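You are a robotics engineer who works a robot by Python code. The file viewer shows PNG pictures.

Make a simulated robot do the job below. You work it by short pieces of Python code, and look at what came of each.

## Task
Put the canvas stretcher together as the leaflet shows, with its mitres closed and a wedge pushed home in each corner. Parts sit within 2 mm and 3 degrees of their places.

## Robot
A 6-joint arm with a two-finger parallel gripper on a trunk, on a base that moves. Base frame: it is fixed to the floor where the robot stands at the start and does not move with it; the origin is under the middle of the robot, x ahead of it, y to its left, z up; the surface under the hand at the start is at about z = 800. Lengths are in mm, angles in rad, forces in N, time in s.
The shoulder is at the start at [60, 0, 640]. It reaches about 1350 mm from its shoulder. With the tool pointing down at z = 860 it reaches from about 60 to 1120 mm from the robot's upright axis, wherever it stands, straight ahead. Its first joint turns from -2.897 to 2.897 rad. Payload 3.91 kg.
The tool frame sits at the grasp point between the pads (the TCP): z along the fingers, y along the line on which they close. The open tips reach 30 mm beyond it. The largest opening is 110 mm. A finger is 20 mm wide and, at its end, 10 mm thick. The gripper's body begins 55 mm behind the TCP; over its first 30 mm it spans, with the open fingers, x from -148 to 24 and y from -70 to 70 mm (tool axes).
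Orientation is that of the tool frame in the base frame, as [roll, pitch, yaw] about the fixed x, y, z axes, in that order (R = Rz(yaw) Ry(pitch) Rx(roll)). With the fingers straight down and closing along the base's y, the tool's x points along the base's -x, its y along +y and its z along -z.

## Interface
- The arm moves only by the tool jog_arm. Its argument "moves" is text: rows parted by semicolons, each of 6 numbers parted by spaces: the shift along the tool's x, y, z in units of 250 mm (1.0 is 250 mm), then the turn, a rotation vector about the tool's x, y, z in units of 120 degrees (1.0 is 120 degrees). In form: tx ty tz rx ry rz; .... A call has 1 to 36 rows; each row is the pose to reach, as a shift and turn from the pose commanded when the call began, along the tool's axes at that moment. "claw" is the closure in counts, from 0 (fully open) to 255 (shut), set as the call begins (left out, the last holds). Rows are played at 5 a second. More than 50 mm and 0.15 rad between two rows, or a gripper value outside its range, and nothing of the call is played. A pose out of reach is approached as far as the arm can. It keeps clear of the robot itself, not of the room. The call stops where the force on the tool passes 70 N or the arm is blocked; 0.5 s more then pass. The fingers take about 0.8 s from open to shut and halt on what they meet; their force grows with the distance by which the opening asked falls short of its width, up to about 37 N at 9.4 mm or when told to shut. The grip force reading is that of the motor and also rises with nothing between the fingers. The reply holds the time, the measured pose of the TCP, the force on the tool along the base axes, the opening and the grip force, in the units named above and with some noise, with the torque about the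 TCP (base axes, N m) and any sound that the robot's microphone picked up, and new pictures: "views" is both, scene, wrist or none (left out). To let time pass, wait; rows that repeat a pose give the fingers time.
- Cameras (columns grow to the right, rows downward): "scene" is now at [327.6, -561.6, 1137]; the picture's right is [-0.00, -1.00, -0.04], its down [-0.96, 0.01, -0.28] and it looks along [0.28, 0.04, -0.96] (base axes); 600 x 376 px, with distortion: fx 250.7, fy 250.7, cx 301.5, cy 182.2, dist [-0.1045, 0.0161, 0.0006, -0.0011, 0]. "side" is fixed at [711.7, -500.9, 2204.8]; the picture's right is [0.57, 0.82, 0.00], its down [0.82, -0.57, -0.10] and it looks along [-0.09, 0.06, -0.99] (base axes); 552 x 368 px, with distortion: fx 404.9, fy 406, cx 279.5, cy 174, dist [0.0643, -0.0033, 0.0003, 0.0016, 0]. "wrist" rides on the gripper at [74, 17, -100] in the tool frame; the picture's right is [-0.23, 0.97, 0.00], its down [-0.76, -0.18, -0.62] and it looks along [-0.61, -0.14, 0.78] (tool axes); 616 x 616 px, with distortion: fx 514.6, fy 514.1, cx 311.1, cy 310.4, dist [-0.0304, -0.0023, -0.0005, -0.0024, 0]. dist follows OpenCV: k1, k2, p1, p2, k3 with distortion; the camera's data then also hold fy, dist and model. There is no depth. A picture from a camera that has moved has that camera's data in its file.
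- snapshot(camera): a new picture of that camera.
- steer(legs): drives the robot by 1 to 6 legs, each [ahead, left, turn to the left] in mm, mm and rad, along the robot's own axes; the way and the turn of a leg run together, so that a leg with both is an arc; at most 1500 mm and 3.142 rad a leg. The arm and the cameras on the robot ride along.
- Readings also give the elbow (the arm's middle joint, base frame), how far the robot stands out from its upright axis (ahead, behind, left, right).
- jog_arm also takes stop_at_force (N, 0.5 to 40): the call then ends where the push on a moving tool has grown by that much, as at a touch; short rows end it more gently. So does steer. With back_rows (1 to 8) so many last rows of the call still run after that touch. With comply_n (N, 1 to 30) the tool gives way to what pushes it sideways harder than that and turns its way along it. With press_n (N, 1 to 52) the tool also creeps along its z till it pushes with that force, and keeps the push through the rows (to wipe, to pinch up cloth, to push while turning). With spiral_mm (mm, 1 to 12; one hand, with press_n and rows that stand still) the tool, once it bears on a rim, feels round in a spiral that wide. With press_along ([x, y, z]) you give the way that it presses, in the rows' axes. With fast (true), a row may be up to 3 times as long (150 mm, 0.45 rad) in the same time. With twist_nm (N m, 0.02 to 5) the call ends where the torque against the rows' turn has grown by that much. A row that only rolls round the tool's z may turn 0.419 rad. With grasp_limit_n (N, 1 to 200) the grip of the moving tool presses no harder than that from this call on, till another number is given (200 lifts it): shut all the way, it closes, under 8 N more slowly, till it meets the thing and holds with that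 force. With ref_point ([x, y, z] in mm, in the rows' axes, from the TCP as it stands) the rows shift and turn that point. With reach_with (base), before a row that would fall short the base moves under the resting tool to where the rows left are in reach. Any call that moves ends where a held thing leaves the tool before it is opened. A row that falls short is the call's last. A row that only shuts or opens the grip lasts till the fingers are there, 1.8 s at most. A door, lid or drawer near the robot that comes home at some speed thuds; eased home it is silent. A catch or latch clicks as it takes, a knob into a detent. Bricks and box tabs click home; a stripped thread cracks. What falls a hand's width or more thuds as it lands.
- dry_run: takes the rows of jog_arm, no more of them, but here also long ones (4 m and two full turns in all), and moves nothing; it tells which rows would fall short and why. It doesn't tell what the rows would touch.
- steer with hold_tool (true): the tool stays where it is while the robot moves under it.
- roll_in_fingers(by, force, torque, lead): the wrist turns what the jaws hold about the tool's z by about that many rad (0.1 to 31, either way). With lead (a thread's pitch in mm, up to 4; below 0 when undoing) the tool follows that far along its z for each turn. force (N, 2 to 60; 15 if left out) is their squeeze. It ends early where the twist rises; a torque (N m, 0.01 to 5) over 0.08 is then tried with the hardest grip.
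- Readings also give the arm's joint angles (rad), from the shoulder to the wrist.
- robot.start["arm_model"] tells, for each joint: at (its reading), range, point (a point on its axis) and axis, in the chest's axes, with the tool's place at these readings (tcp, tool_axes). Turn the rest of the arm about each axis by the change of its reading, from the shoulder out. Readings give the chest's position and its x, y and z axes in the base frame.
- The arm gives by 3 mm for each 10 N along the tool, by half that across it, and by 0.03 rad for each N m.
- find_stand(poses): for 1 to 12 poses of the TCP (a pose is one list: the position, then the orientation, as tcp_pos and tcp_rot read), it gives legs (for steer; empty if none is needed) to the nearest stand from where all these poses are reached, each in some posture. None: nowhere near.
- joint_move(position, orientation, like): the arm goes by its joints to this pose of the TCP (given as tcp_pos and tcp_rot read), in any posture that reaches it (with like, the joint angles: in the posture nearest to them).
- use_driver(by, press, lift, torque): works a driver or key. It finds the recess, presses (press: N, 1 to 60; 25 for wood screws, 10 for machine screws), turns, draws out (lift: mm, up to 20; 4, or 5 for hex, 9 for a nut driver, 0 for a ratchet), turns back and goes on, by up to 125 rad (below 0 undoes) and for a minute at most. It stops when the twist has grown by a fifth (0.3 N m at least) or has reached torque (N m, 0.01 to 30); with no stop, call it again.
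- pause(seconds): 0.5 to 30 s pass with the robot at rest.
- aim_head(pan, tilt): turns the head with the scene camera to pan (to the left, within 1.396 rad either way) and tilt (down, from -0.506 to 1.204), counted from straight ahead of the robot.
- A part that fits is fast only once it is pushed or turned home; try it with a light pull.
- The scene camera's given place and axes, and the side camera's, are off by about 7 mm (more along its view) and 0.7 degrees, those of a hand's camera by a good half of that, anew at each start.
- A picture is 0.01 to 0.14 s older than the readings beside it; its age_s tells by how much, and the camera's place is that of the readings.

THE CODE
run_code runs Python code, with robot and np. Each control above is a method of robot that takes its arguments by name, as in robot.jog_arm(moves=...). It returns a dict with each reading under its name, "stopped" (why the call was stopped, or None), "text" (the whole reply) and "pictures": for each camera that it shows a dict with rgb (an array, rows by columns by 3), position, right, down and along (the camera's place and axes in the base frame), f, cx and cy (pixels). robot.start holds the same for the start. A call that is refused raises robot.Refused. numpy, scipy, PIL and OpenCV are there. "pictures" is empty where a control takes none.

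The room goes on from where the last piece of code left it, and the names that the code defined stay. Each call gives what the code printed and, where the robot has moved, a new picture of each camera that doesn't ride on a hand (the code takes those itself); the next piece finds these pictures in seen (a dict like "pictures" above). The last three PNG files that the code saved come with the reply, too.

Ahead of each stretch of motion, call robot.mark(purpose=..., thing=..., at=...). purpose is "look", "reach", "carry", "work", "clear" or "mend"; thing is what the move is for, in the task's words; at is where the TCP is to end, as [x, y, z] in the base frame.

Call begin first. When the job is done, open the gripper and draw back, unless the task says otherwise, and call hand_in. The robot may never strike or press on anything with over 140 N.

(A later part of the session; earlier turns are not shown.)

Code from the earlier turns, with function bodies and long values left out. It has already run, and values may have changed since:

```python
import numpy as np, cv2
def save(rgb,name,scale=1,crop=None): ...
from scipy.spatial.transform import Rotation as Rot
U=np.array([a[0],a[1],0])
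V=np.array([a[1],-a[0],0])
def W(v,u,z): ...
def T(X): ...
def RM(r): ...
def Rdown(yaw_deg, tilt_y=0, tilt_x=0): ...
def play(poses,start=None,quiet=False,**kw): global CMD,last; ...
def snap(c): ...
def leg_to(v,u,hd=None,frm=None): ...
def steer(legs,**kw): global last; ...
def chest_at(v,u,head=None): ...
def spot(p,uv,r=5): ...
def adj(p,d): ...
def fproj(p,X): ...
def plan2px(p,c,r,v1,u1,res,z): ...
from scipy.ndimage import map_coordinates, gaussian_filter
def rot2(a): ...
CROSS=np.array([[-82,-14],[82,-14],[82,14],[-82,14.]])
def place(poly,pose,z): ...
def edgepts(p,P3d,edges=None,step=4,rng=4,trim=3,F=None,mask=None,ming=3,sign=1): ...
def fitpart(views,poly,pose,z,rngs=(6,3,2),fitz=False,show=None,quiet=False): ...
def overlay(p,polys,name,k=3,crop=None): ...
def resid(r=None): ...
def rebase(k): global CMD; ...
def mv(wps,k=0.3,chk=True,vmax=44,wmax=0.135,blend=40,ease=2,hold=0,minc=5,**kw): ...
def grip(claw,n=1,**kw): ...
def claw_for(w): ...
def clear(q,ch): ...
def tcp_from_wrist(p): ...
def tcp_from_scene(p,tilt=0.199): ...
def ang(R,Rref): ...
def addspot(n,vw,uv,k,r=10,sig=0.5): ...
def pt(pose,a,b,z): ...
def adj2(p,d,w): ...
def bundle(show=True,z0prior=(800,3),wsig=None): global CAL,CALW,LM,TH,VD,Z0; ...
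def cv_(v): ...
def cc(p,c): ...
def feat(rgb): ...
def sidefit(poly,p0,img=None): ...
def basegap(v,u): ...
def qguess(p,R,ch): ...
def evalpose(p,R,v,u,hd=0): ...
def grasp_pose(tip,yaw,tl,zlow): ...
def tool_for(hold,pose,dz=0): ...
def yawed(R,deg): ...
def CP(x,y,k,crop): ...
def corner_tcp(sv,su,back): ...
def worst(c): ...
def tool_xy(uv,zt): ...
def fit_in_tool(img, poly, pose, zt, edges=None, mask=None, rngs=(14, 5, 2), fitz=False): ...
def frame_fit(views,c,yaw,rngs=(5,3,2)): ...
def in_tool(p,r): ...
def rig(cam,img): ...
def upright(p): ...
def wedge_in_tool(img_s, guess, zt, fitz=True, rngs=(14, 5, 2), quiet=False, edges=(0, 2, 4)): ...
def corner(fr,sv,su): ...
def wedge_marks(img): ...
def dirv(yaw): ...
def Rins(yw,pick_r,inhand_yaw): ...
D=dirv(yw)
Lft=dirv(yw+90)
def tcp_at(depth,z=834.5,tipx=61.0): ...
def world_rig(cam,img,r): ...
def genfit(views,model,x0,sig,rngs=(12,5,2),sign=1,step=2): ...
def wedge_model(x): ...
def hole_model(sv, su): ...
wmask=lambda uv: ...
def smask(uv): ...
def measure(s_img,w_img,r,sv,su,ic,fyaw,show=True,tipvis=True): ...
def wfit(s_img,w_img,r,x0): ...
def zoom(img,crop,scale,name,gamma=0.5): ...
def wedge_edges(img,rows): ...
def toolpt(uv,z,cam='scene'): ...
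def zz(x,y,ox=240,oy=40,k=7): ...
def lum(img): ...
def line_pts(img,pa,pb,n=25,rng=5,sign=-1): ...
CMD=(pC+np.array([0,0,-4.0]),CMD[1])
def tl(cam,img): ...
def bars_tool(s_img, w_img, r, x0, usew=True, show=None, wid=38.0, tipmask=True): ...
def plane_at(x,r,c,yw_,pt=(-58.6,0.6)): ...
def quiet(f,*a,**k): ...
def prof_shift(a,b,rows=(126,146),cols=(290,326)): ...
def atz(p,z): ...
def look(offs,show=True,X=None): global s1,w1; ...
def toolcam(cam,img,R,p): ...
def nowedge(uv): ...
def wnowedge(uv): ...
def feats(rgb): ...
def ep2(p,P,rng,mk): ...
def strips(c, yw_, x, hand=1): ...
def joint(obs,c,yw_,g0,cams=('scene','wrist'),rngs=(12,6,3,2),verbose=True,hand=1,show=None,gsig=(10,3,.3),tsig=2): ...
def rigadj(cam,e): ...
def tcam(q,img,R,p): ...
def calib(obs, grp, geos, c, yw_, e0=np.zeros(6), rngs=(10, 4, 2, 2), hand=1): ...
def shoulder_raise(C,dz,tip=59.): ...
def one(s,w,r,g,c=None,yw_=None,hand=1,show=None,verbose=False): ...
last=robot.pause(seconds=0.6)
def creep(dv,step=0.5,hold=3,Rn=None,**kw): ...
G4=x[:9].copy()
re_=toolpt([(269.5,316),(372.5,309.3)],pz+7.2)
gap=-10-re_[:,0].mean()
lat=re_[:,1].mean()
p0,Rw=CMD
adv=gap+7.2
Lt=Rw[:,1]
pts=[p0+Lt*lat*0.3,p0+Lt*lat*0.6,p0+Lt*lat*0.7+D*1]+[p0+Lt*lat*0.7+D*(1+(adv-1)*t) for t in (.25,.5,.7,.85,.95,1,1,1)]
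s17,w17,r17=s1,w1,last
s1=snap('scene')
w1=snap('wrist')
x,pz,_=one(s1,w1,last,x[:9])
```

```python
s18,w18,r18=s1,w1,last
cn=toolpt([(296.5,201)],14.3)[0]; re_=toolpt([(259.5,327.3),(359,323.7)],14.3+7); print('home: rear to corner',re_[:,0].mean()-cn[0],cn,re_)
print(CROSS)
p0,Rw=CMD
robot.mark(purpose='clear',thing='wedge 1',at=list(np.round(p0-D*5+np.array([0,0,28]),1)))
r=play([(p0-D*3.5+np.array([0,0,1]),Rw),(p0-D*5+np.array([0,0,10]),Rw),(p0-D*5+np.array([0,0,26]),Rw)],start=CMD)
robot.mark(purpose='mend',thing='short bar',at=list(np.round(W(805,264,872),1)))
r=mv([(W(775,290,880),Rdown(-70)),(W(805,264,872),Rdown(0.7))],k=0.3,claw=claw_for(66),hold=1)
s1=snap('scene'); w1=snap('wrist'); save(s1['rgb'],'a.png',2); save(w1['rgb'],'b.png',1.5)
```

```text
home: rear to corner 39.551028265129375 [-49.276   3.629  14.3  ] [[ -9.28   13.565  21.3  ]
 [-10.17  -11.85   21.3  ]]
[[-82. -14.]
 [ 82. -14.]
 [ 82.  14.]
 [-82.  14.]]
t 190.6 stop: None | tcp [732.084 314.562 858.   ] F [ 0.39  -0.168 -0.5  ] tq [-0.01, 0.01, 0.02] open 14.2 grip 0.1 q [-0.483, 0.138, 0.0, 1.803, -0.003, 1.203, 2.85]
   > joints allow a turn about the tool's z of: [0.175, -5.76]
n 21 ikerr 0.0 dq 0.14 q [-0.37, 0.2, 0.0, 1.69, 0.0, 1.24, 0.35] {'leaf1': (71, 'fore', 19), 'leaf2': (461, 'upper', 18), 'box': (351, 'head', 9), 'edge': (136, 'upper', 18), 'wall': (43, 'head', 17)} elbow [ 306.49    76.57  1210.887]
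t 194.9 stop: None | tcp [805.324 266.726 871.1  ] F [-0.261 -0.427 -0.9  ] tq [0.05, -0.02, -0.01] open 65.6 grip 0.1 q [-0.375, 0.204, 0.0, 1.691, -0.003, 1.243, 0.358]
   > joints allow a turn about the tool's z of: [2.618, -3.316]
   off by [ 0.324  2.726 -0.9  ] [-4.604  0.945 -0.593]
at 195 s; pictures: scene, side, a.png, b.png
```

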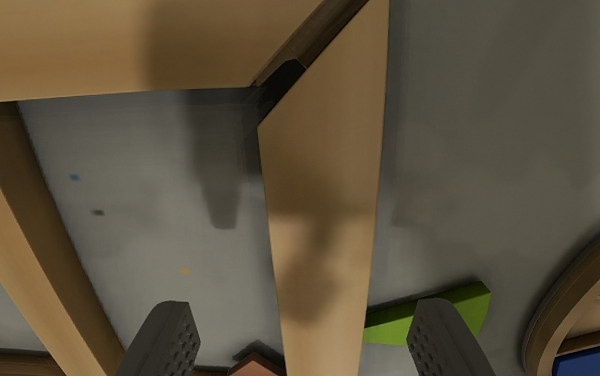

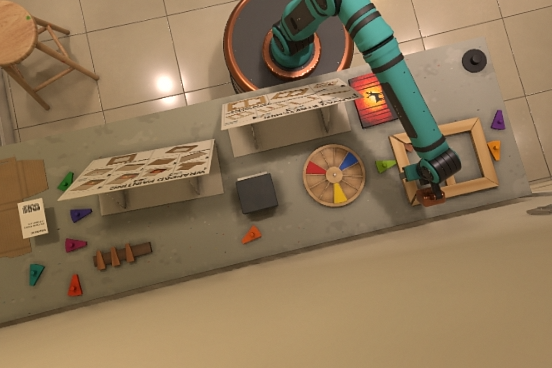

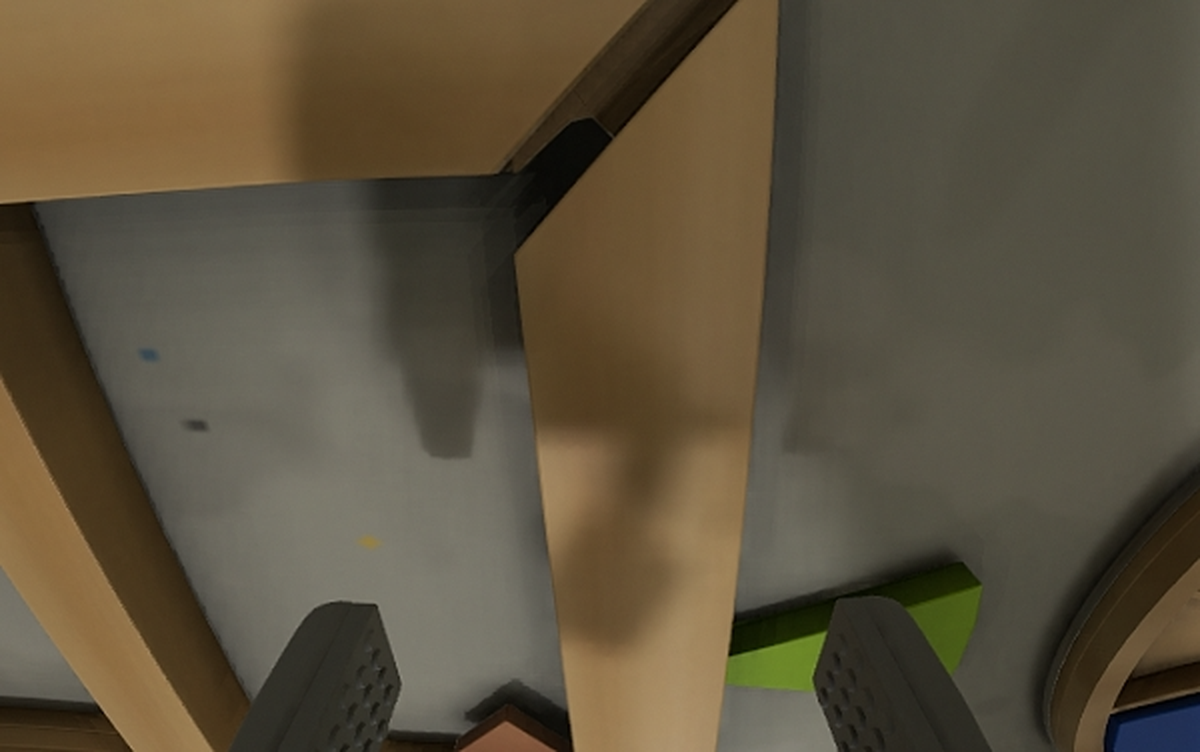

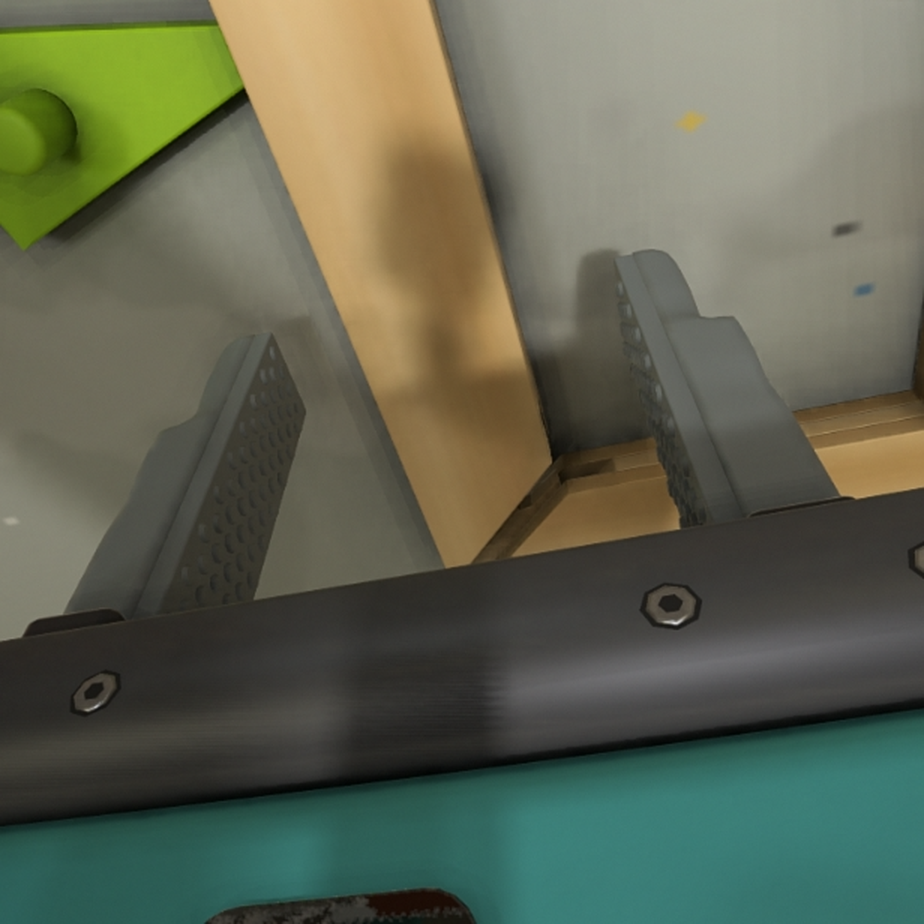

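```python
def fline(img,pa,pb,z,sign,rng=5,n=25,useF=False):
    uv=line_pts(img,pa,pb,n=n,rng=rng,sign=sign); P=toolpt(uv,z)[:,:2]
    for it in range(3):
        c=P.mean(0); d=np.linalg.svd(P-c)[2][0]; nn=np.array([-d[1],d[0]]); e=(P-c)@nn; keep=abs(e-np.median(e))<max(0.05,2.5*np.median(abs(e-np.median(e)))*1.48); P=P[keep]
    if d@(P[-1]-P[0])<0: d=-d
    return c,d,np.std(e)
def isect(a,b): t=np.linalg.solve(np.c_[a[1],-b[1]],b[0]-a[0]); return a[0]+a[1]*t[0]
def dist(a,p): return (p-a[0])@np.array([-a[1][1],a[1][0]])
def angl(a): return np.degrees(np.arctan2(a[1][1],a[1][0]))
z=871.1-817.9
for it in range(2):
    inn=fline(s1,(260,140),(281,340),z,-1); out=fline(s1,(386,60),(367,300),z,1); wd=abs(dist(inn,out[0])); z=(z+20.96)*38/wd-20.96
rear=fline(s1,(40,100),(240,87.5),z,1,rng=4); ms=fline(s1,(262,122),(362,6),z,1,rng=4); ml=fline(s1,(253,82),(318,4),z,1,rng=3)
print(z,[(np.round(q[0],2),round(angl(q),2),round(q[2],3)) for q in (inn,out,rear,ms,ml)])
cs_=isect(inn,ms); cl_=isect(rear,ml); print(cs_,cl_)
```

```text
code94:9: RuntimeWarning: invalid value encountered in divide
  out.append(c+nn*(w*sm[m]).sum()/w.sum())
Traceback (most recent call last):
  File "code122", line 13, in <module>
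    rear=fline(s1,(40,100),(240,87.5),z,1,rng=4); ms=fline(s1,(262,122),(362,6),z,1,rng=4); ml=fline(s1,(253,82),(318,4),z,1,rng=3)
                                                                                               ~~~~~^^^^^^^^^^^^^^^^^^^^^^^^^^^^^^^
  File "code122", line 4, in fline
    c=P.mean(0); d=np.linalg.svd(P-c)[2][0]; nn=np.array([-d[1],d[0]]); e=(P-c)@nn; keep=abs(e-np.median(e))<max(0.05,2.5*np.median(abs(e-np.median(e)))*1.48); P=P[keep]
                   ~~~~~~~~~~~~~^^^^^
numpy.linalg.LinAlgError: SVD did not converge
at 195 s; pictures: none, as the robot has not moved
```

```python
def line_pts2(img,pa,pb,n=25,rng=5,mode='lum',sign=None):
    F=feats(img['rgb'])[0 if mode=='lum' else 1]; pa=np.array(pa,float); pb=np.array(pb,float); t=(pb-pa)/np.linalg.norm(pb-pa); nn=np.array([-t[1],t[0]]); ss=np.arange(-rng-1,rng+1.01,.25); G=[];C=[]
    for s in np.linspace(0,1,n):
        c=pa+(pb-pa)*s; pr=np.mean([map_coordinates(F,[c[1]+ss*nn[1]+k*t[1],c[0]+ss*nn[0]+k*t[0]],order=1,mode='nearest') for k in (-1,0,1)],0); G.append(pr[4:]-pr[:-4]); C.append(c)
    G=np.array(G); sm=ss[2:-2]
    if sign is None: sign=1 if np.median(G.max(1))>np.median(-G.min(1)) else -1
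    out=[]
    for g,c in zip(G*sign,C):
        j=np.argmax(g)
        if g[j]<=0: continue
        m=abs(sm-sm[j])<1.6; w=np.clip(g[m]-0.4*g[j],0,None); out.append(c+nn*(w*sm[m]).sum()/w.sum())
    return np.array(out)
def fline(img,pa,pb,z,rng=5,n=25,mode='lum',cam='scene',sign=None):
    P=toolpt(line_pts2(img,pa,pb,n,rng,mode,sign),z,cam)[:,:2]
    for it in range(3):
        c=P.mean(0); d=np.linalg.svd(P-c)[2][0]; nn=np.array([-d[1],d[0]]); e=(P-c)@nn; keep=abs(e-np.median(e))<max(0.05,3.5*np.median(abs(e-np.median(e)))); P=P[keep]
    if d@(P[-1]-P[0])<0: d=-d
    return c,d,np.std(e)
z=871.1-817.9
for it in range(2):
    inn=fline(s1,(260,140),(281,340),z,mode='f'); out=fline(s1,(386,60),(367,300),z,mode='f'); wd=abs(dist(inn,out[0])); z=(z+20.96)*38/wd-20.96
rear=fline(s1,(40,100),(240,87.5),z,rng=4); ms=fline(s1,(262,122),(362,6),z,rng=4); ml=fline(s1,(253,82),(318,4),z,rng=3)
print(z,[(np.round(q[0],2),round(angl(q),2),round(q[2],3)) for q in (inn,out,rear,ms,ml)])
cs_=isect(inn,ms); cl_=isect(rear,ml); print(cs_,cl_, toolpt([(248.5,87),(257.5,127)],z))
R=RM(last); p=np.array(last['tcp_pos']); print(T(p+R@np.r_[cl_,z]),T(p+R@np.r_[cs_,z]),'green',T(p+R@toolpt([(481,281)],71)[0]))
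```

```text
54.25204154605854 [(array([-5.27, 13.93]), np.float64(-2.35), np.float64(0.025)), (array([-32.76, -22.97]), np.float64(-2.41), np.float64(0.034)), (array([-64.98,  52.24]), np.float64(-90.25), np.float64(0.031)), (array([-70.96,  -0.05]), np.float64(-137.36), np.float64(0.011)), (array([-76.52,   7.03]), np.float64(-137.09), np.float64(0.19))]
[-53.627  15.914] [-65.134  17.619] [[-65.052  17.566  54.252]
 [-53.53   15.686  54.252]]
[870.197 284.851 816.703] [858.712 283.013 816.722] green [777.252 173.358 800.556]
at 195 s; pictures: none, as the robot has not moved
```

```python
R=RM(last); p=np.array(last['tcp_pos'])
tgt=p+R@np.array([-3,-5.2,0]); tgt[2]=832.6
hy=np.degrees(np.arctan2(-R[:,0]@U,-R[:,0]@V)); Rg=Rdown(hy+2.38)
robot.mark(purpose='mend',thing='short bar',at=list(np.round(tgt,1)))
tg=tgt-(p-CMD[0])*np.array([0.5,0.5,0])
r=mv([(atz(tg+W(-2,0,0)-W(0,0,0),850),Rg),(tg,Rg)],k=0,vmax=14,blend=8,hold=1,claw=claw_for(58))
r=grip(255,n=2)
s1=snap('scene'); w1=snap('wrist'); save(s1['rgb'],'a.png',2); save(w1['rgb'],'b.png',1.5)
```

```text
n 6 ikerr 0.0 dq 0.02 q [-0.36, 0.22, 0.0, 1.74, 0.0, 1.17, 0.3] {'leaf1': (54, 'fore', 4), 'leaf2': (459, 'upper', 2), 'box': (383, 'body', 4), 'edge': (131, 'upper', 3), 'wall': (39, 'head', 3)} elbow [ 318.35    79.579 1207.153]
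t 196.2 stop: None | tcp [807.43  261.968 832.7  ] F [ 0.891 -0.076  0.3  ] tq [-0.04, -0.01, 0.02] open 57.4 grip 0.0 q [-0.365, 0.223, 0.0, 1.74, 0.002, 1.176, 0.302]
   > joints allow a turn about the tool's z of: [2.618, -3.316]
   off by [-0.841  1.36   0.1  ] [0.483 2.029 2.461]
t 197.2 stop: None | tcp [807.412 262.283 832.8  ] F [-0.373 -0.686  0.9  ] tq [0.09, -0.06, -0.03] open 37.6 grip 36.6 q [-0.367, 0.222, 0.0, 1.74, -0.002, 1.173, 0.305]
   > mean force: [-0.07, -0.24, 0.12]
   > joints allow a turn about the tool's z of: [2.618, -3.316]
at 197 s; pictures: scene, side, a.png, b.png
```

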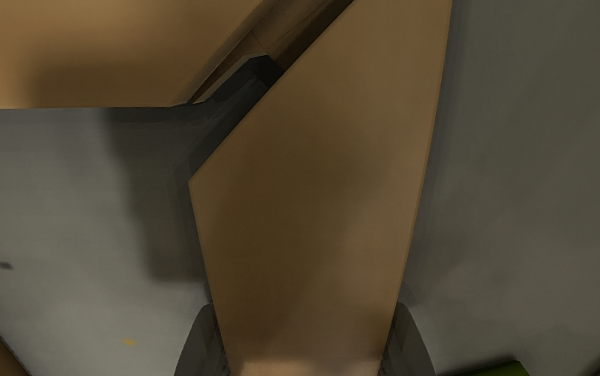

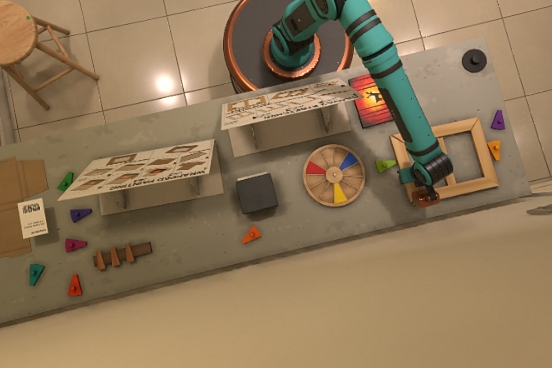

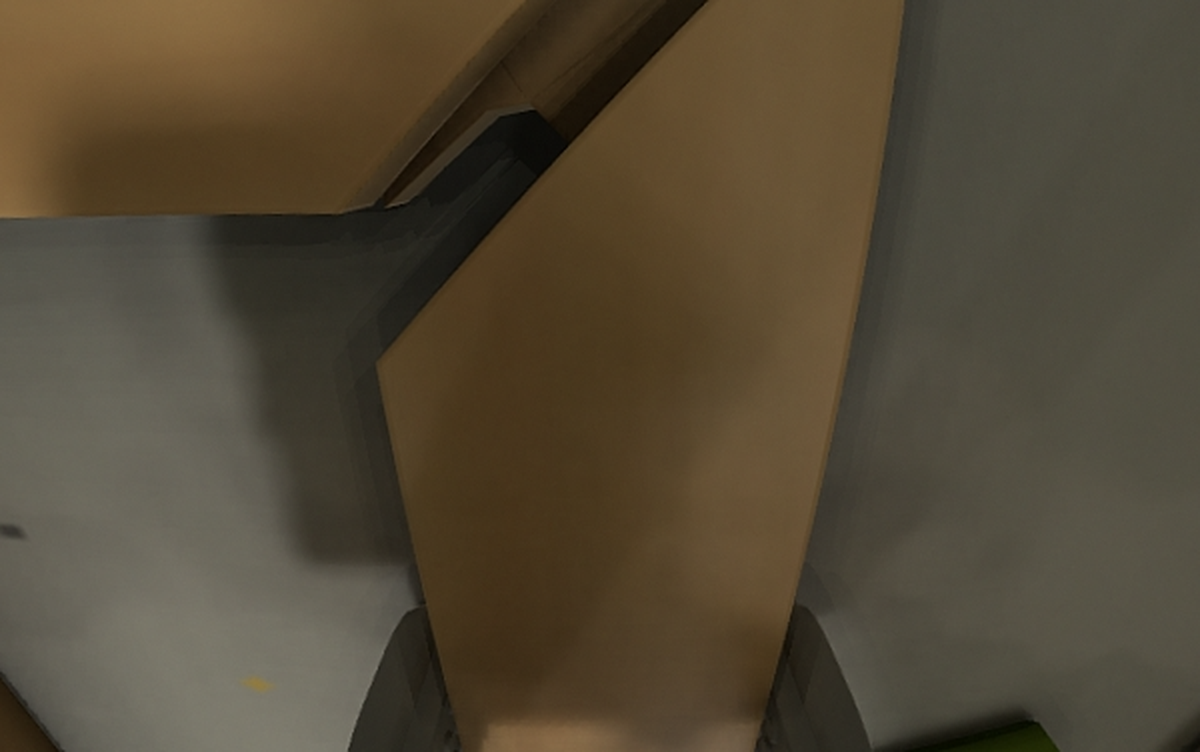

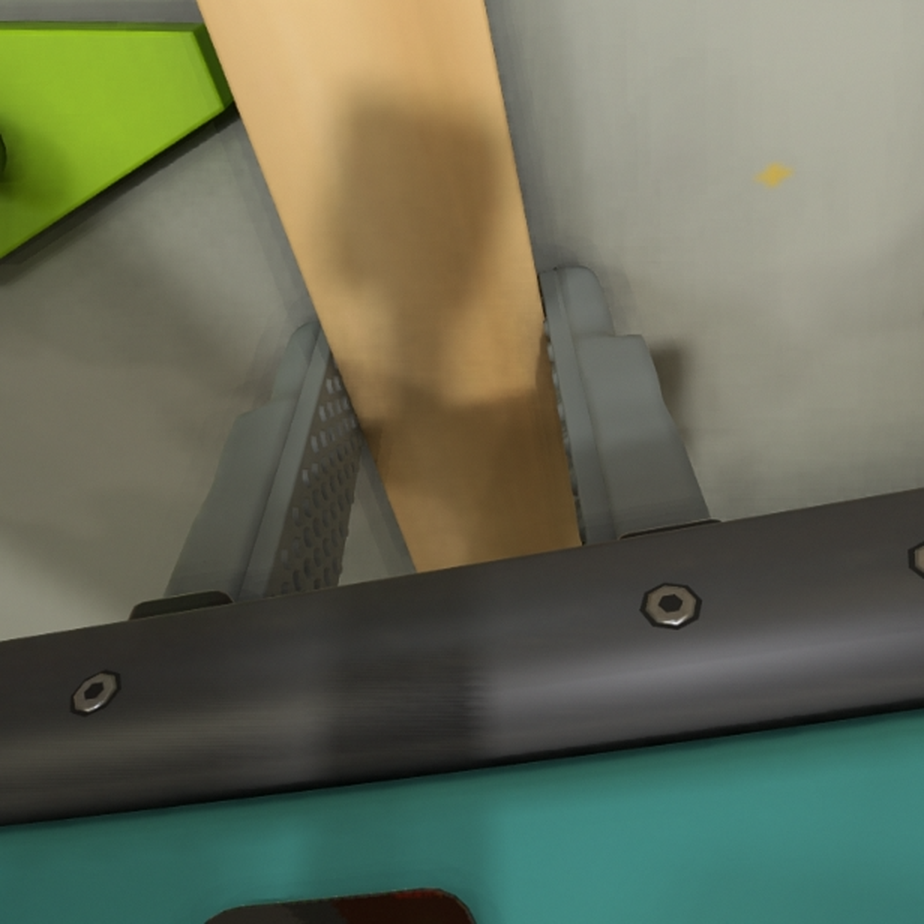

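```python
z=15.0
for it in range(2):
    inn=fline(s1,(192,195),(213,298),z,mode='f'); out=fline(s1,(448,40),(402,285),z,mode='f'); wd=abs(dist(inn,out[0])); z=(z+20.96)*38/wd-20.96
rear=fline(s1,(20,108.5),(160,107),z,rng=4); ms=fline(s1,(195,174),(345,8),z,rng=4)
print(z,[(np.round(q[0],2),round(angl(q),2),round(q[2],3)) for q in (inn,out,rear,ms)])
cs_=isect(inn,ms); cl_=toolpt([(169.5,106)],z)[0,:2]; print(cs_,cl_)
def move_in_tool(src,dst,dang,z=0):
    # rigid move of the tool so that tool point src goes to dst and the tool turns by dang (tool-frame degrees)
    p0,R0=CMD; Rn=R0@Rot.from_euler('z',dang,degrees=True).as_matrix()
    pn=p0+R0@np.r_[dst,0]-Rn@np.r_[src,0]; pn[2]=p0[2]+z; return pn,Rn
dang=(angl(rear)+90)-(angl(inn)+angl(out))/2; print('dang',dang)
pn,Rn=move_in_tool(cs_,cl_+np.array([1.2,-0.3]),dang,-0.6); print(T(pn)-T(CMD[0]))
robot.mark(purpose='mend',thing='short bar',at=list(np.round(pn,1)))
r=creep(pn-CMD[0],step=2.0,hold=2,Rn=Rn)
s1=snap('scene'); w1=snap('wrist'); save(s1['rgb'],'a.png',2)
```

```text
15.427263463973148 [(array([-38.9 ,  21.14]), np.float64(0.22), np.float64(0.011)), (array([-53.85, -16.92]), np.float64(-0.03), np.float64(0.008)), (array([-64.25,  33.22]), np.float64(-86.18), np.float64(0.089)), (array([-65.58,   7.76]), np.float64(-134.89), np.float64(0.005))]
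[-52.303  21.086] [-64.062  21.785]
dang 3.7268307537917384
[ 9.081  4.333 -0.6  ]
t 199.0 stop: None | tcp [816.574 265.493 833.   ] F [ 0.015 -1.393  2.2  ] tq [0.02, -0.05, 0.1] open 37.6 grip 36.5 q [-0.368, 0.239, 0.0, 1.719, -0.003, 1.178, 0.372]
   > mean force: [-0.91, -0.69, 1.61]
   > joints allow a turn about the tool's z of: [2.618, -3.316]
at 199 s; pictures: scene, side, a.png
```

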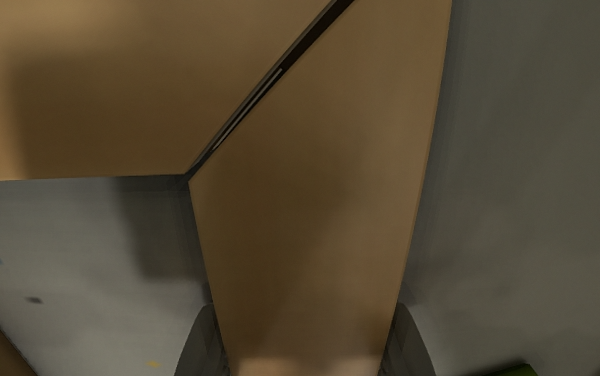

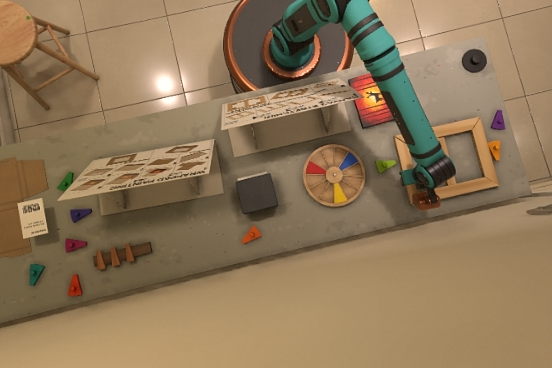

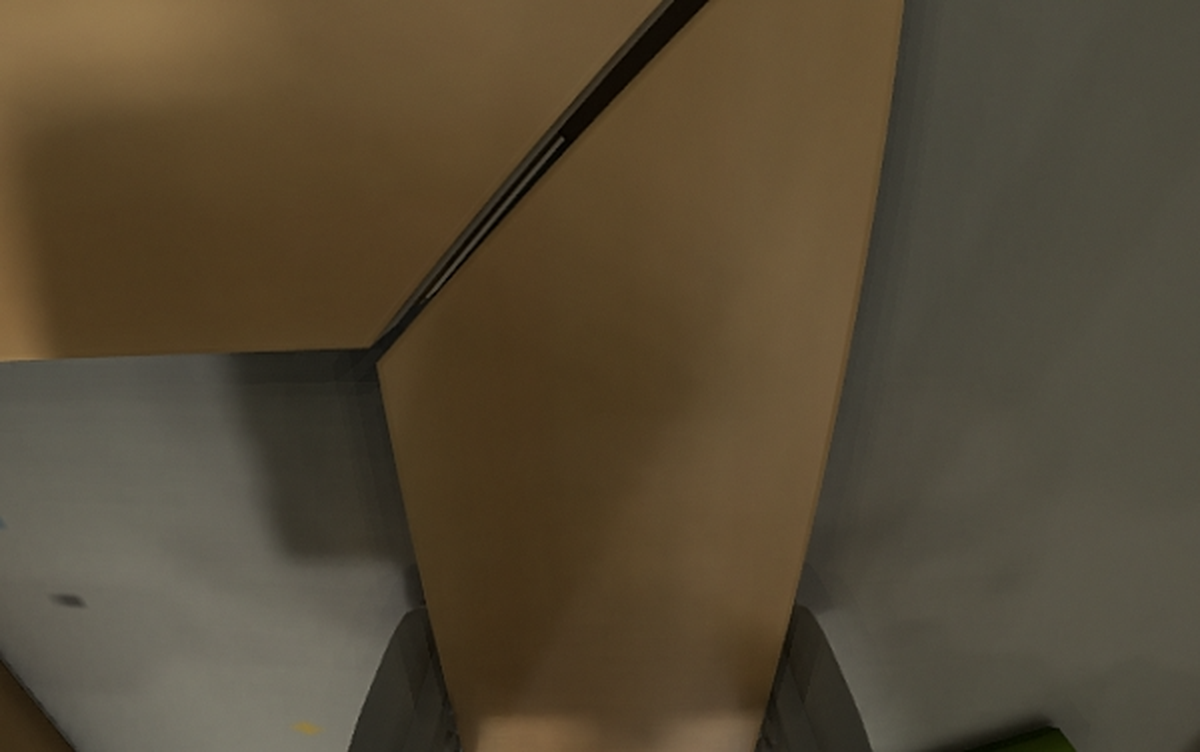

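```python
rear=fline(s1,(10,180),(175,174),z,rng=4); rear2=fline(s1,(10,180),(110,176.5),z,rng=3,mode='f'); ms=fline(s1,(215,153),(345,8),z,rng=2,sign=1); ml=fline(s1,(200,158),(328,4),z,rng=2)
print([(np.round(q[0],2),round(angl(q),2),round(q[2],3)) for q in (rear,rear2,ms,ml)])
cl_=toolpt([(185.5,173.5)],z)[0,:2]; print(cs_,cl_)
R=RM(last); print('hand yaw',np.degrees(np.arctan2(-R[:,0]@U,-R[:,0]@V)))
zoom(s1,(150,100,290,220),8,'a.png',0.5); save(w1['rgb'],'b.png',1.5)
```

```text
[(array([-53.33,  34.05]), np.float64(-91.37), np.float64(0.024)), (array([-53.11,  44.72]), np.float64(-91.47), np.float64(0.023)), (array([-67.06,   6.18]), np.float64(-135.03), np.float64(0.01)), (array([-65.54,   9.29]), np.float64(-136.39), np.float64(0.01))]
[-52.303  21.086] [-53.626  21.164]
hand yaw -0.4800268464486694
at 199 s; pictures: a.png, b.png
```

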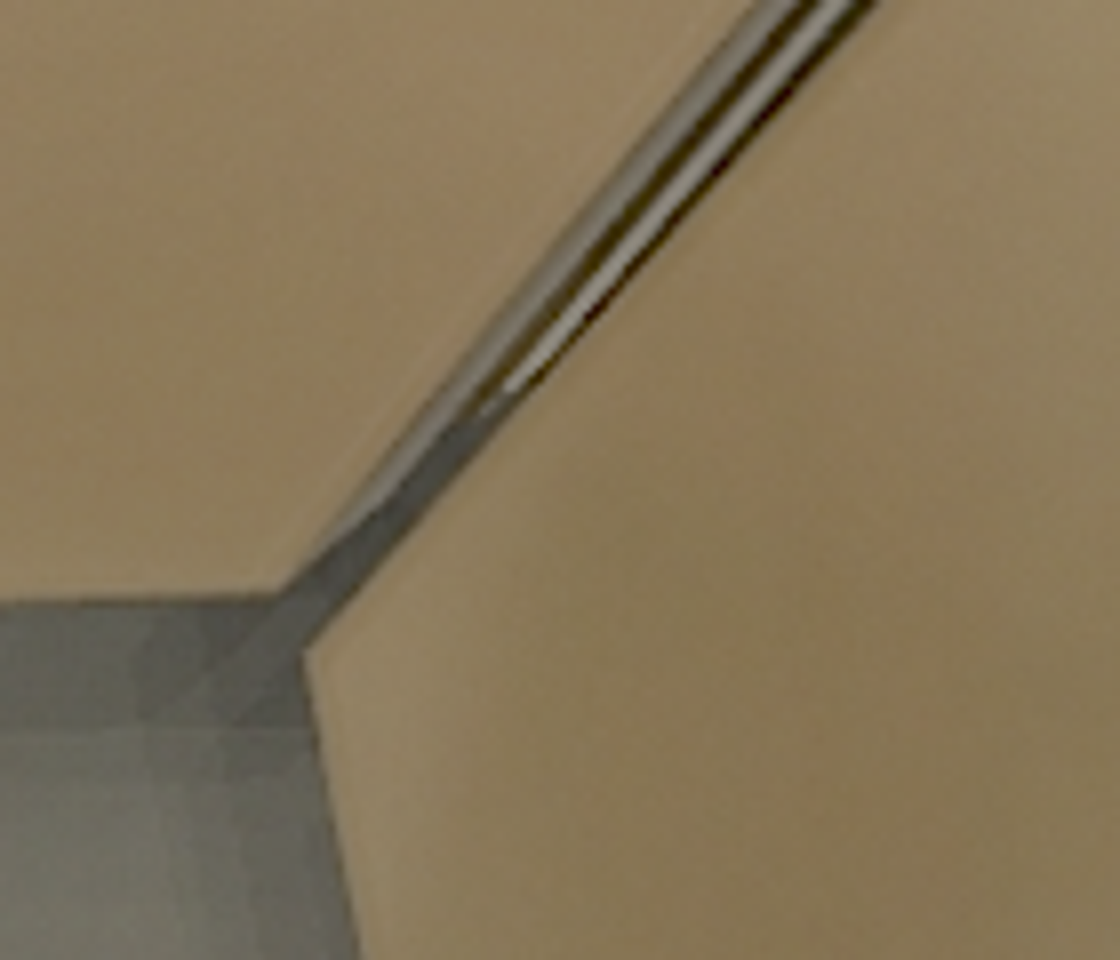

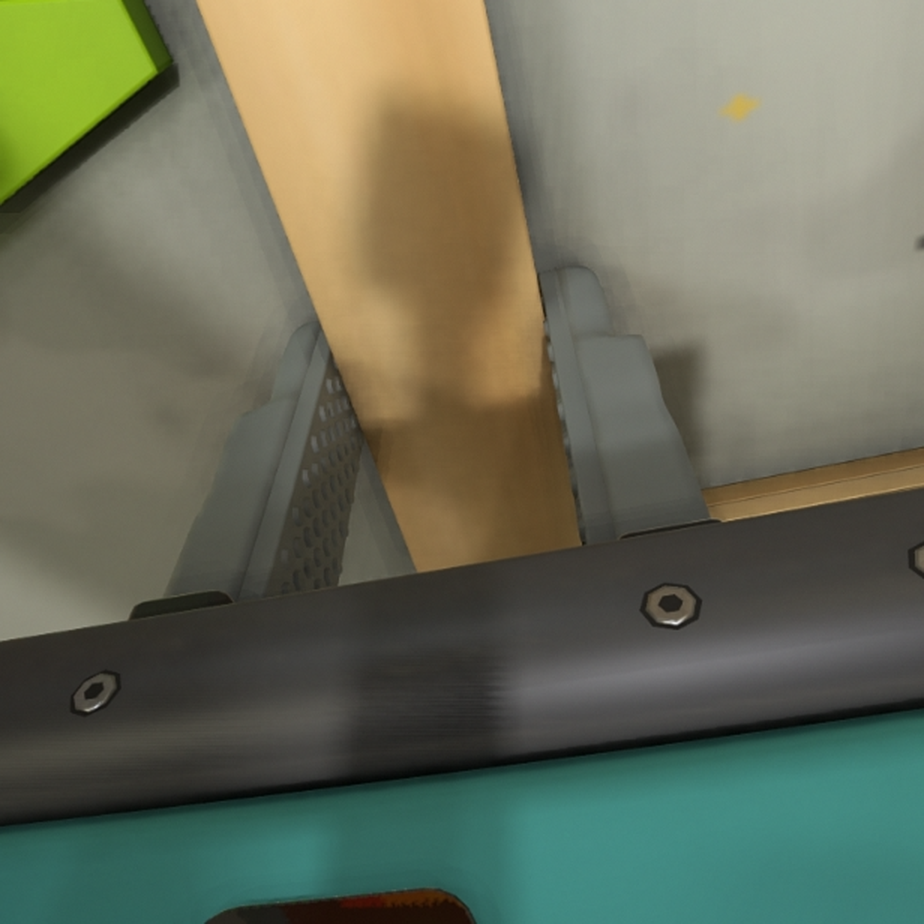

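```python
pn,Rn=move_in_tool(cs_,np.array([-53.5,21.2]),-1.55,0.2); print(T(pn)-T(CMD[0]))
r=creep(pn-CMD[0],step=0.6,hold=3,Rn=Rn)
s1=snap('scene'); w1=snap('wrist'); save(s1['rgb'],'a.png',2)
rear=fline(s1,(10,186),(170,181),z,rng=8); print(np.round(rear[0],2),angl(rear),rear[2])
zoom(s1,(150,100,290,220),8,'b.png',0.5)
```

```text
[ 1.771 -1.314  0.2  ]
t 200.5 stop: None | tcp [818.877 265.655 833.6  ] F [-0.574  0.633  1.2  ] tq [0.05, -0.05, -0.02] open 37.6 grip 36.5 q [-0.367, 0.241, 0.0, 1.716, -0.002, 1.178, 0.344]
   > mean force: [-0.12, 0.48, 1.81]
   > joints allow a turn about the tool's z of: [2.618, -3.316]
[-52.34  41.21] -89.78117844624325 0.010562940409481636
at 201 s; pictures: scene, side, a.png, b.png
```

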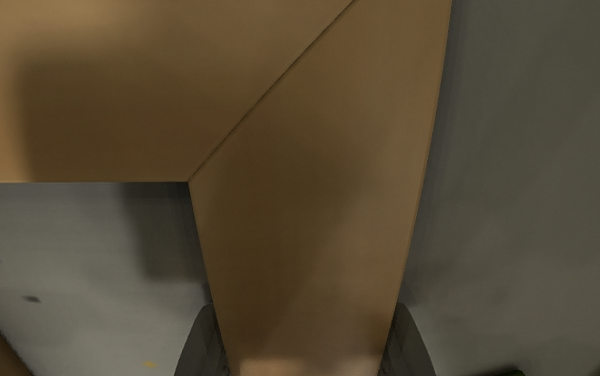

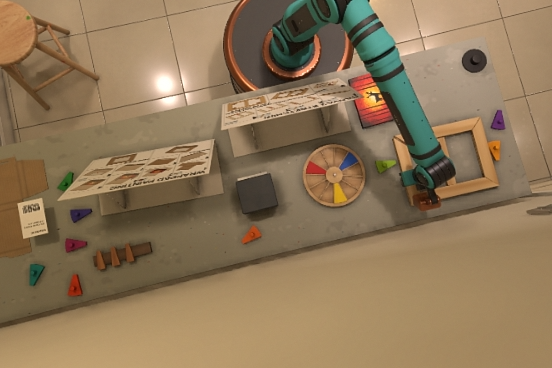

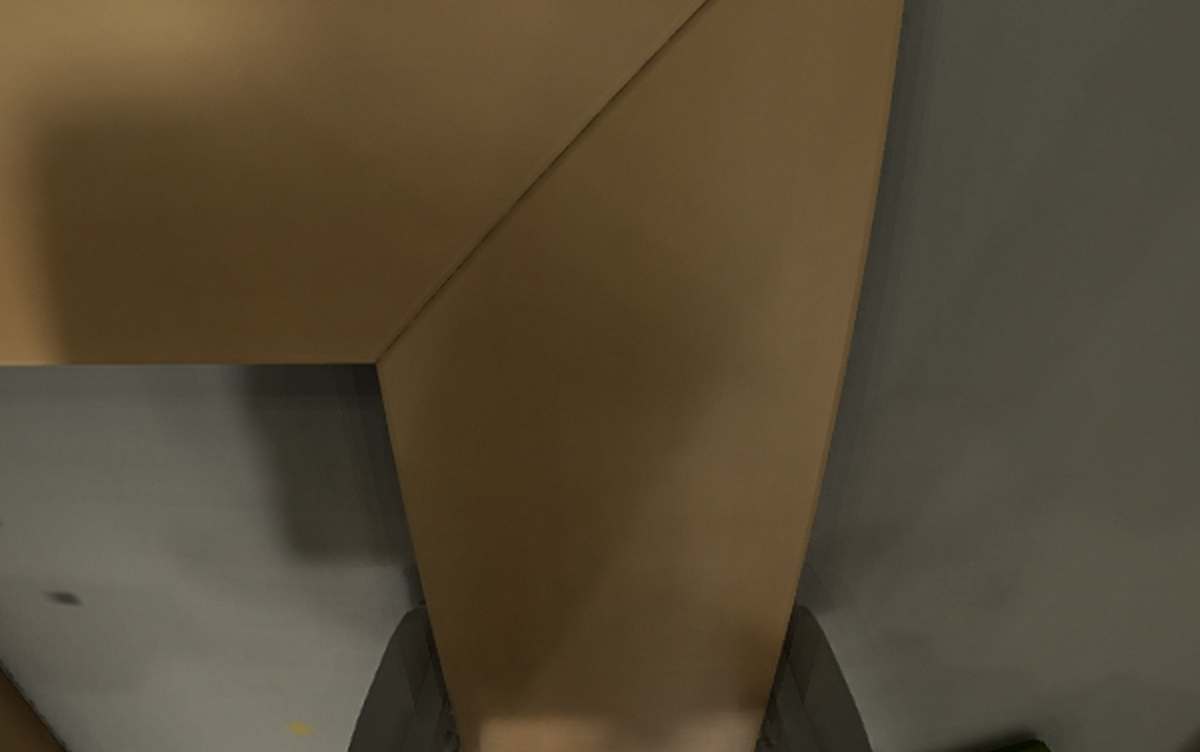

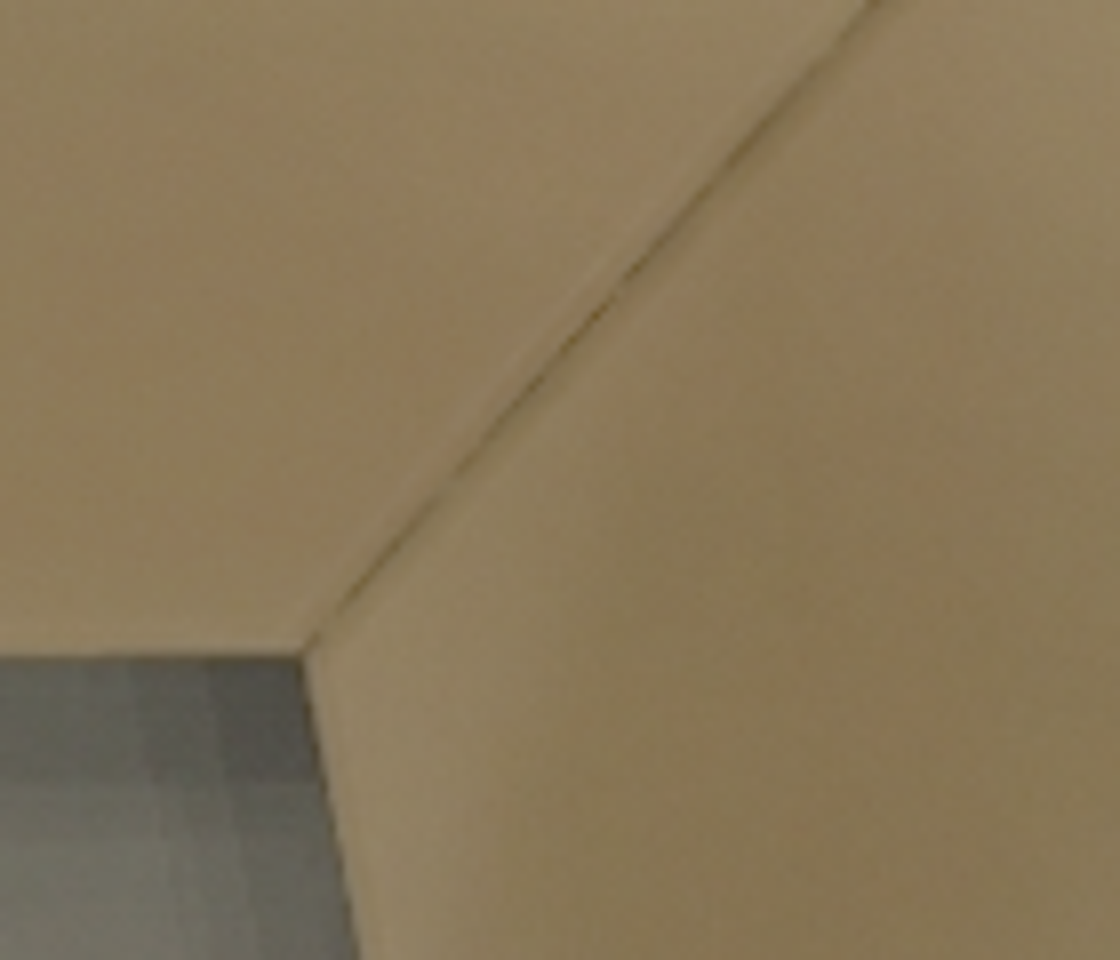

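```python
robot.mark(purpose='clear',thing='short bar',at=list(np.round(CMD[0]+np.array([0,0,30]),1)))
p0,Rw=CMD
r=play([(p0,Rw),(p0+np.array([0,0,1.]),Rw)],start=CMD,claw=claw_for(58))
robot.mark(purpose='mend',thing='front long bar',at=list(np.round(W(678,350,872),1)))
r=mv([(atz(p0,868),Rw),(W(740,310,885),Rdown(-45)),(W(677,349,872),Rdown(-90.4))],k=0.3,blend=20,hold=1)
s1=snap('scene'); w1=snap('wrist'); save(s1['rgb'],'a.png',2); save(w1['rgb'],'b.png',1.5)
```

```text
t 201.5 stop: None | tcp [818.839 265.21  833.4  ] F [0.836 0.332 0.   ] tq [0.03, 0.01, -0.02] open 57.8 grip 0.2 q [-0.365, 0.241, 0.0, 1.714, -0.003, 1.182, 0.342]
   > joints allow a turn about the tool's z of: [2.618, -3.316]
n 16 ikerr 0.0 dq 0.15 q [-0.57, 0.08, 0.0, 1.85, 0.0, 1.21, 2.14] {'leaf1': (60, 'fore', 0), 'leaf2': (458, 'upper', 0), 'box': (388, 'body', 0), 'edge': (128, 'upper', 0), 'wall': (29, 'head', 0)} elbow [ 230.316   67.222 1227.225]
t 204.8 stop: None | tcp [676.234 350.047 872.6  ] F [-0.651 -0.258  0.3  ] tq [0.01, -0.01, 0.01] open 57.8 grip 0.0 q [-0.574, 0.077, 0.0, 1.85, 0.0, 1.21, 2.143]
   > joints allow a turn about the tool's z of: [0.873, -5.061]
   off by [-0.766  1.047  0.6  ] [ 2.99  -1.611  1.397]
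at 205 s; pictures: scene, side, a.png, b.png
```

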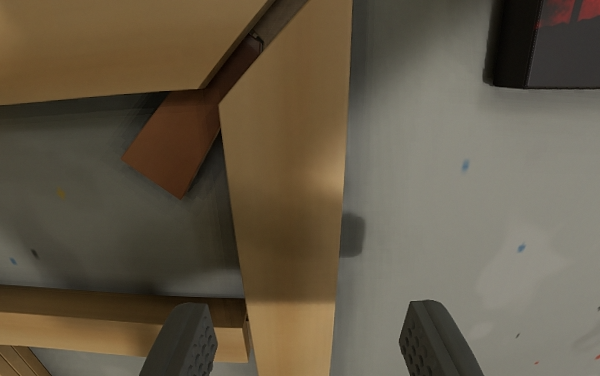

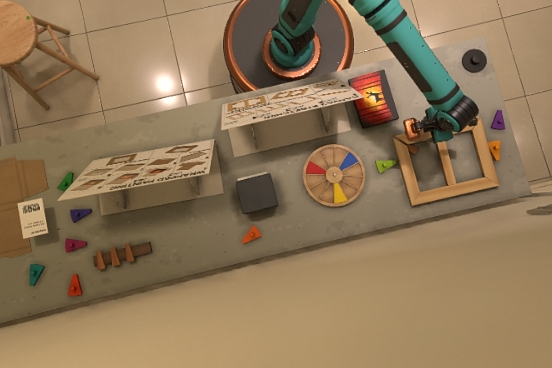

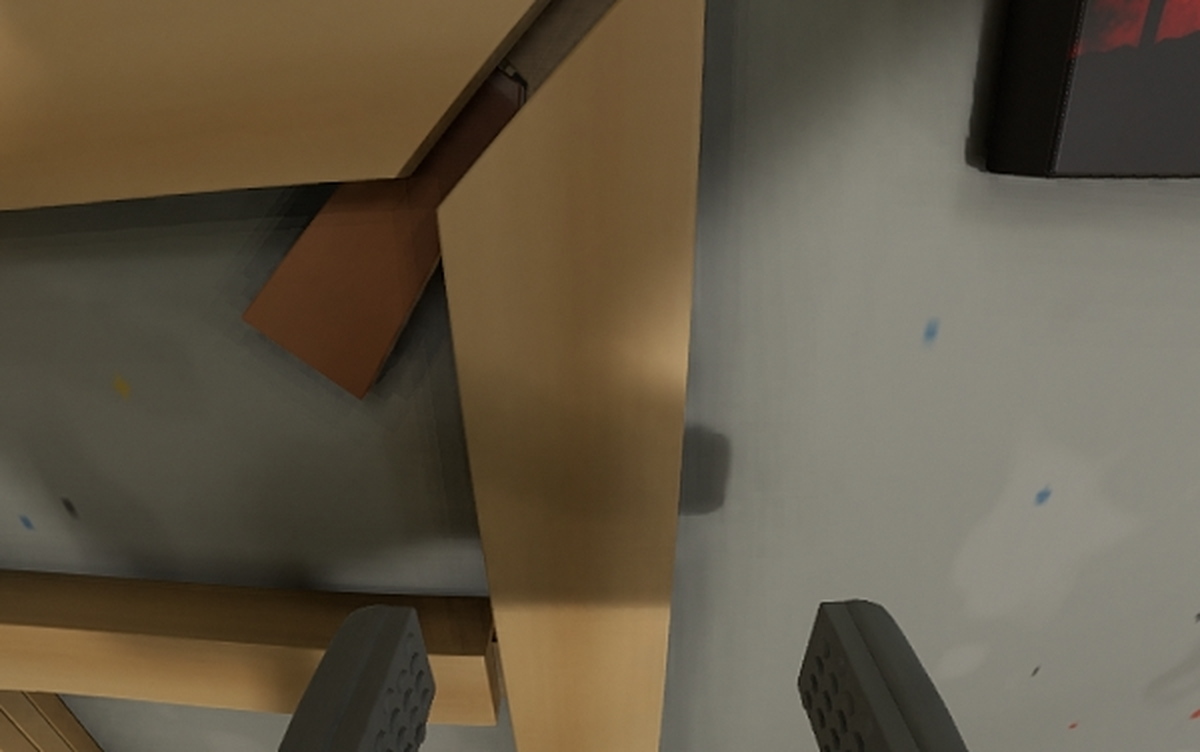

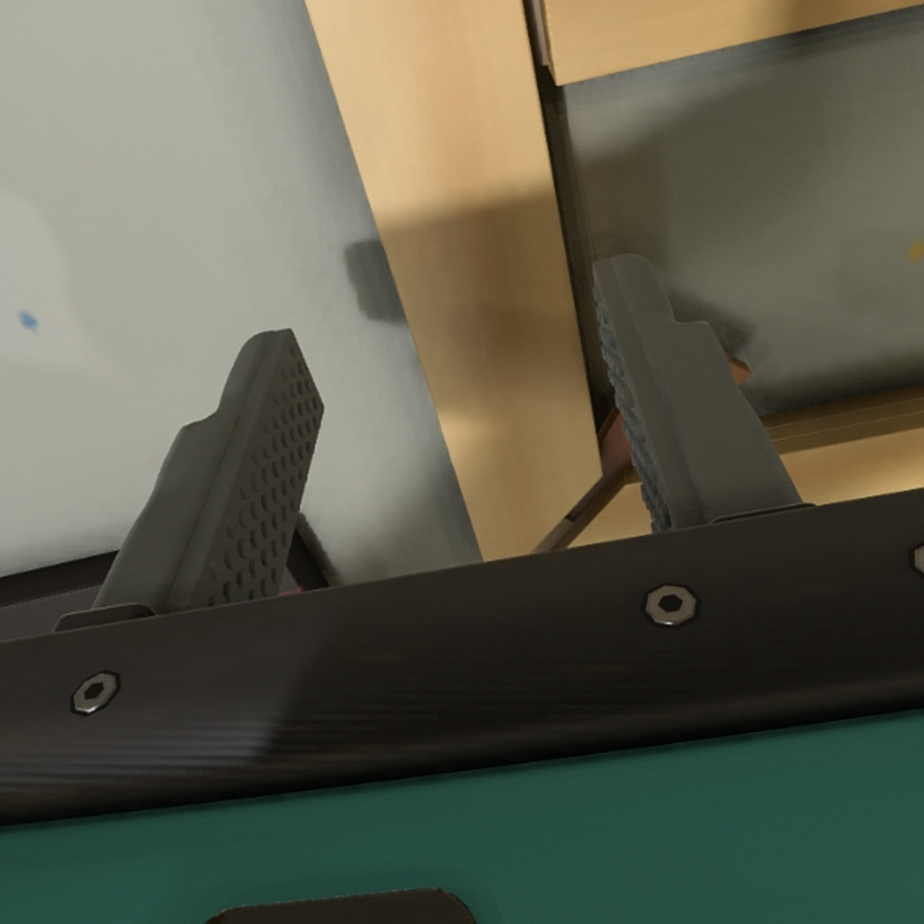

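```python
z=872.6-817.9
for it in range(2):
    inn=fline(s1,(225,150),(245,295),z,mode='f',rng=3); out=fline(s1,(352,10),(332,360),z,mode='f'); wd=abs(dist(inn,out[0])); z=(z+20.96)*38/wd-20.96
sh_=fline(s1,(10,104.5),(160,92),z,rng=4); ms=fline(s1,(203,84),(268,6),z,rng=3); ml=fline(s1,(224,99),(302,6),z,rng=3); cr=fline(s1,(10,313),(150,322),z,rng=4)
print(z,[(np.round(q[0],2),round(angl(q),2),round(q[2],3)) for q in (inn,out,sh_,ms,ml,cr)])
cs_=isect(sh_,ms); cl_=isect(inn,ml); print(cs_,cl_,toolpt([(199,88.5),(219,104.5)],z))
print('cross corner',toolpt([(242,328),(247,361.5)],z),'gap',[dist(inn,q[:2]) for q in toolpt([(242,328),(247,361.5)],z)])
print('wedge rear',toolpt([(122,159),(180.5,199)],z+7))
R=RM(last); p=np.array(last['tcp_pos']); print(T(p+R@np.r_[cl_,z]),T(p+R@np.r_[cs_,z]),np.degrees(np.arctan2(-R[:,0]@U,-R[:,0]@V)))
```

```text
54.273352961842726 [(array([-19.38,  26.68]), np.float64(-0.41), np.float64(0.026)), (array([-28.69, -11.25]), np.float64(-0.42), np.float64(0.02)), (array([-64.27,  69.45]), np.float64(-91.14), np.float64(0.036)), (array([-76.68,  20.41]), np.float64(-131.77), np.float64(0.327)), (array([-74.16,  13.39]), np.float64(-135.08), np.float64(0.028)), (array([ 35.72, 115.34]), np.float64(-89.81), np.float64(0.054))]
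[-64.983  33.502] [-60.531  26.982] [[-65.003  32.008  54.273]
 [-60.326  26.624  54.273]]
cross corner [[36.863 29.829 54.273]
 [63.897 30.47  54.273]] gap [np.float64(3.5508333939768932), np.float64(4.387893642950621)]
wedge rear [[-41.912  66.907  61.273]
 [-25.878  47.794  61.273]]
[702.965 289.529 818.188] [709.46  285.04  818.185] -90.31980912296173
at 205 s; pictures: none, as the robot has not moved
```

```python
R=RM(last); p=np.array(last['tcp_pos'])
tgt=p+R@np.array([0,7.6,0]); tgt[2]=832.6
hy=np.degrees(np.arctan2(-R[:,0]@U,-R[:,0]@V)); Rg=Rdown(hy+0.41)
robot.mark(purpose='mend',thing='front long bar',at=list(np.round(tgt,1)))
tg=tgt-(p-CMD[0])*np.array([0.5,0.5,0])
r=mv([(atz(tg,852),Rg),(tg,Rg)],k=0,vmax=14,blend=8,hold=1)
r=grip(255,n=2)
s1=snap('scene'); w1=snap('wrist'); save(s1['rgb'],'a.png',2); save(w1['rgb'],'b.png',1.5)
```

```text
n 6 ikerr 0.0 dq 0.02 q [-0.56, 0.11, 0.0, 1.89, 0.0, 1.14, 2.13] {'leaf1': (111, 'fore', 4), 'leaf2': (475, 'upper', 2), 'box': (413, 'head', 0), 'edge': (158, 'upper', 3), 'wall': (223, 'body', 2)} elbow [ 245.481   76.981 1224.059]
t 206.1 stop: None | tcp [683.499 352.073 831.5  ] F [-0.409 -0.055 -0.3  ] tq [-0.02, 0.01, -0.02] open 57.8 grip 0.0 q [-0.569, 0.108, 0.0, 1.888, 0.002, 1.14, 2.135]
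   > joints allow a turn about the tool's z of: [0.873, -5.061]
   off by [-0.603  2.435 -1.1  ] [ 1.999 -0.595 -5.156]
t 207.1 stop: None | tcp [683.015 351.665 832.7  ] F [ 1.114 -0.095  0.2  ] tq [-0.0, 0.01, 0.01] open 37.5 grip 36.9 q [-0.571, 0.11, 0.0, 1.887, 0.0, 1.141, 2.129]
   > mean force: [-0.19, -0.03, 0.05]
   > joints allow a turn about the tool's z of: [0.873, -5.061]
at 207 s; pictures: scene, side, a.png, b.png
```

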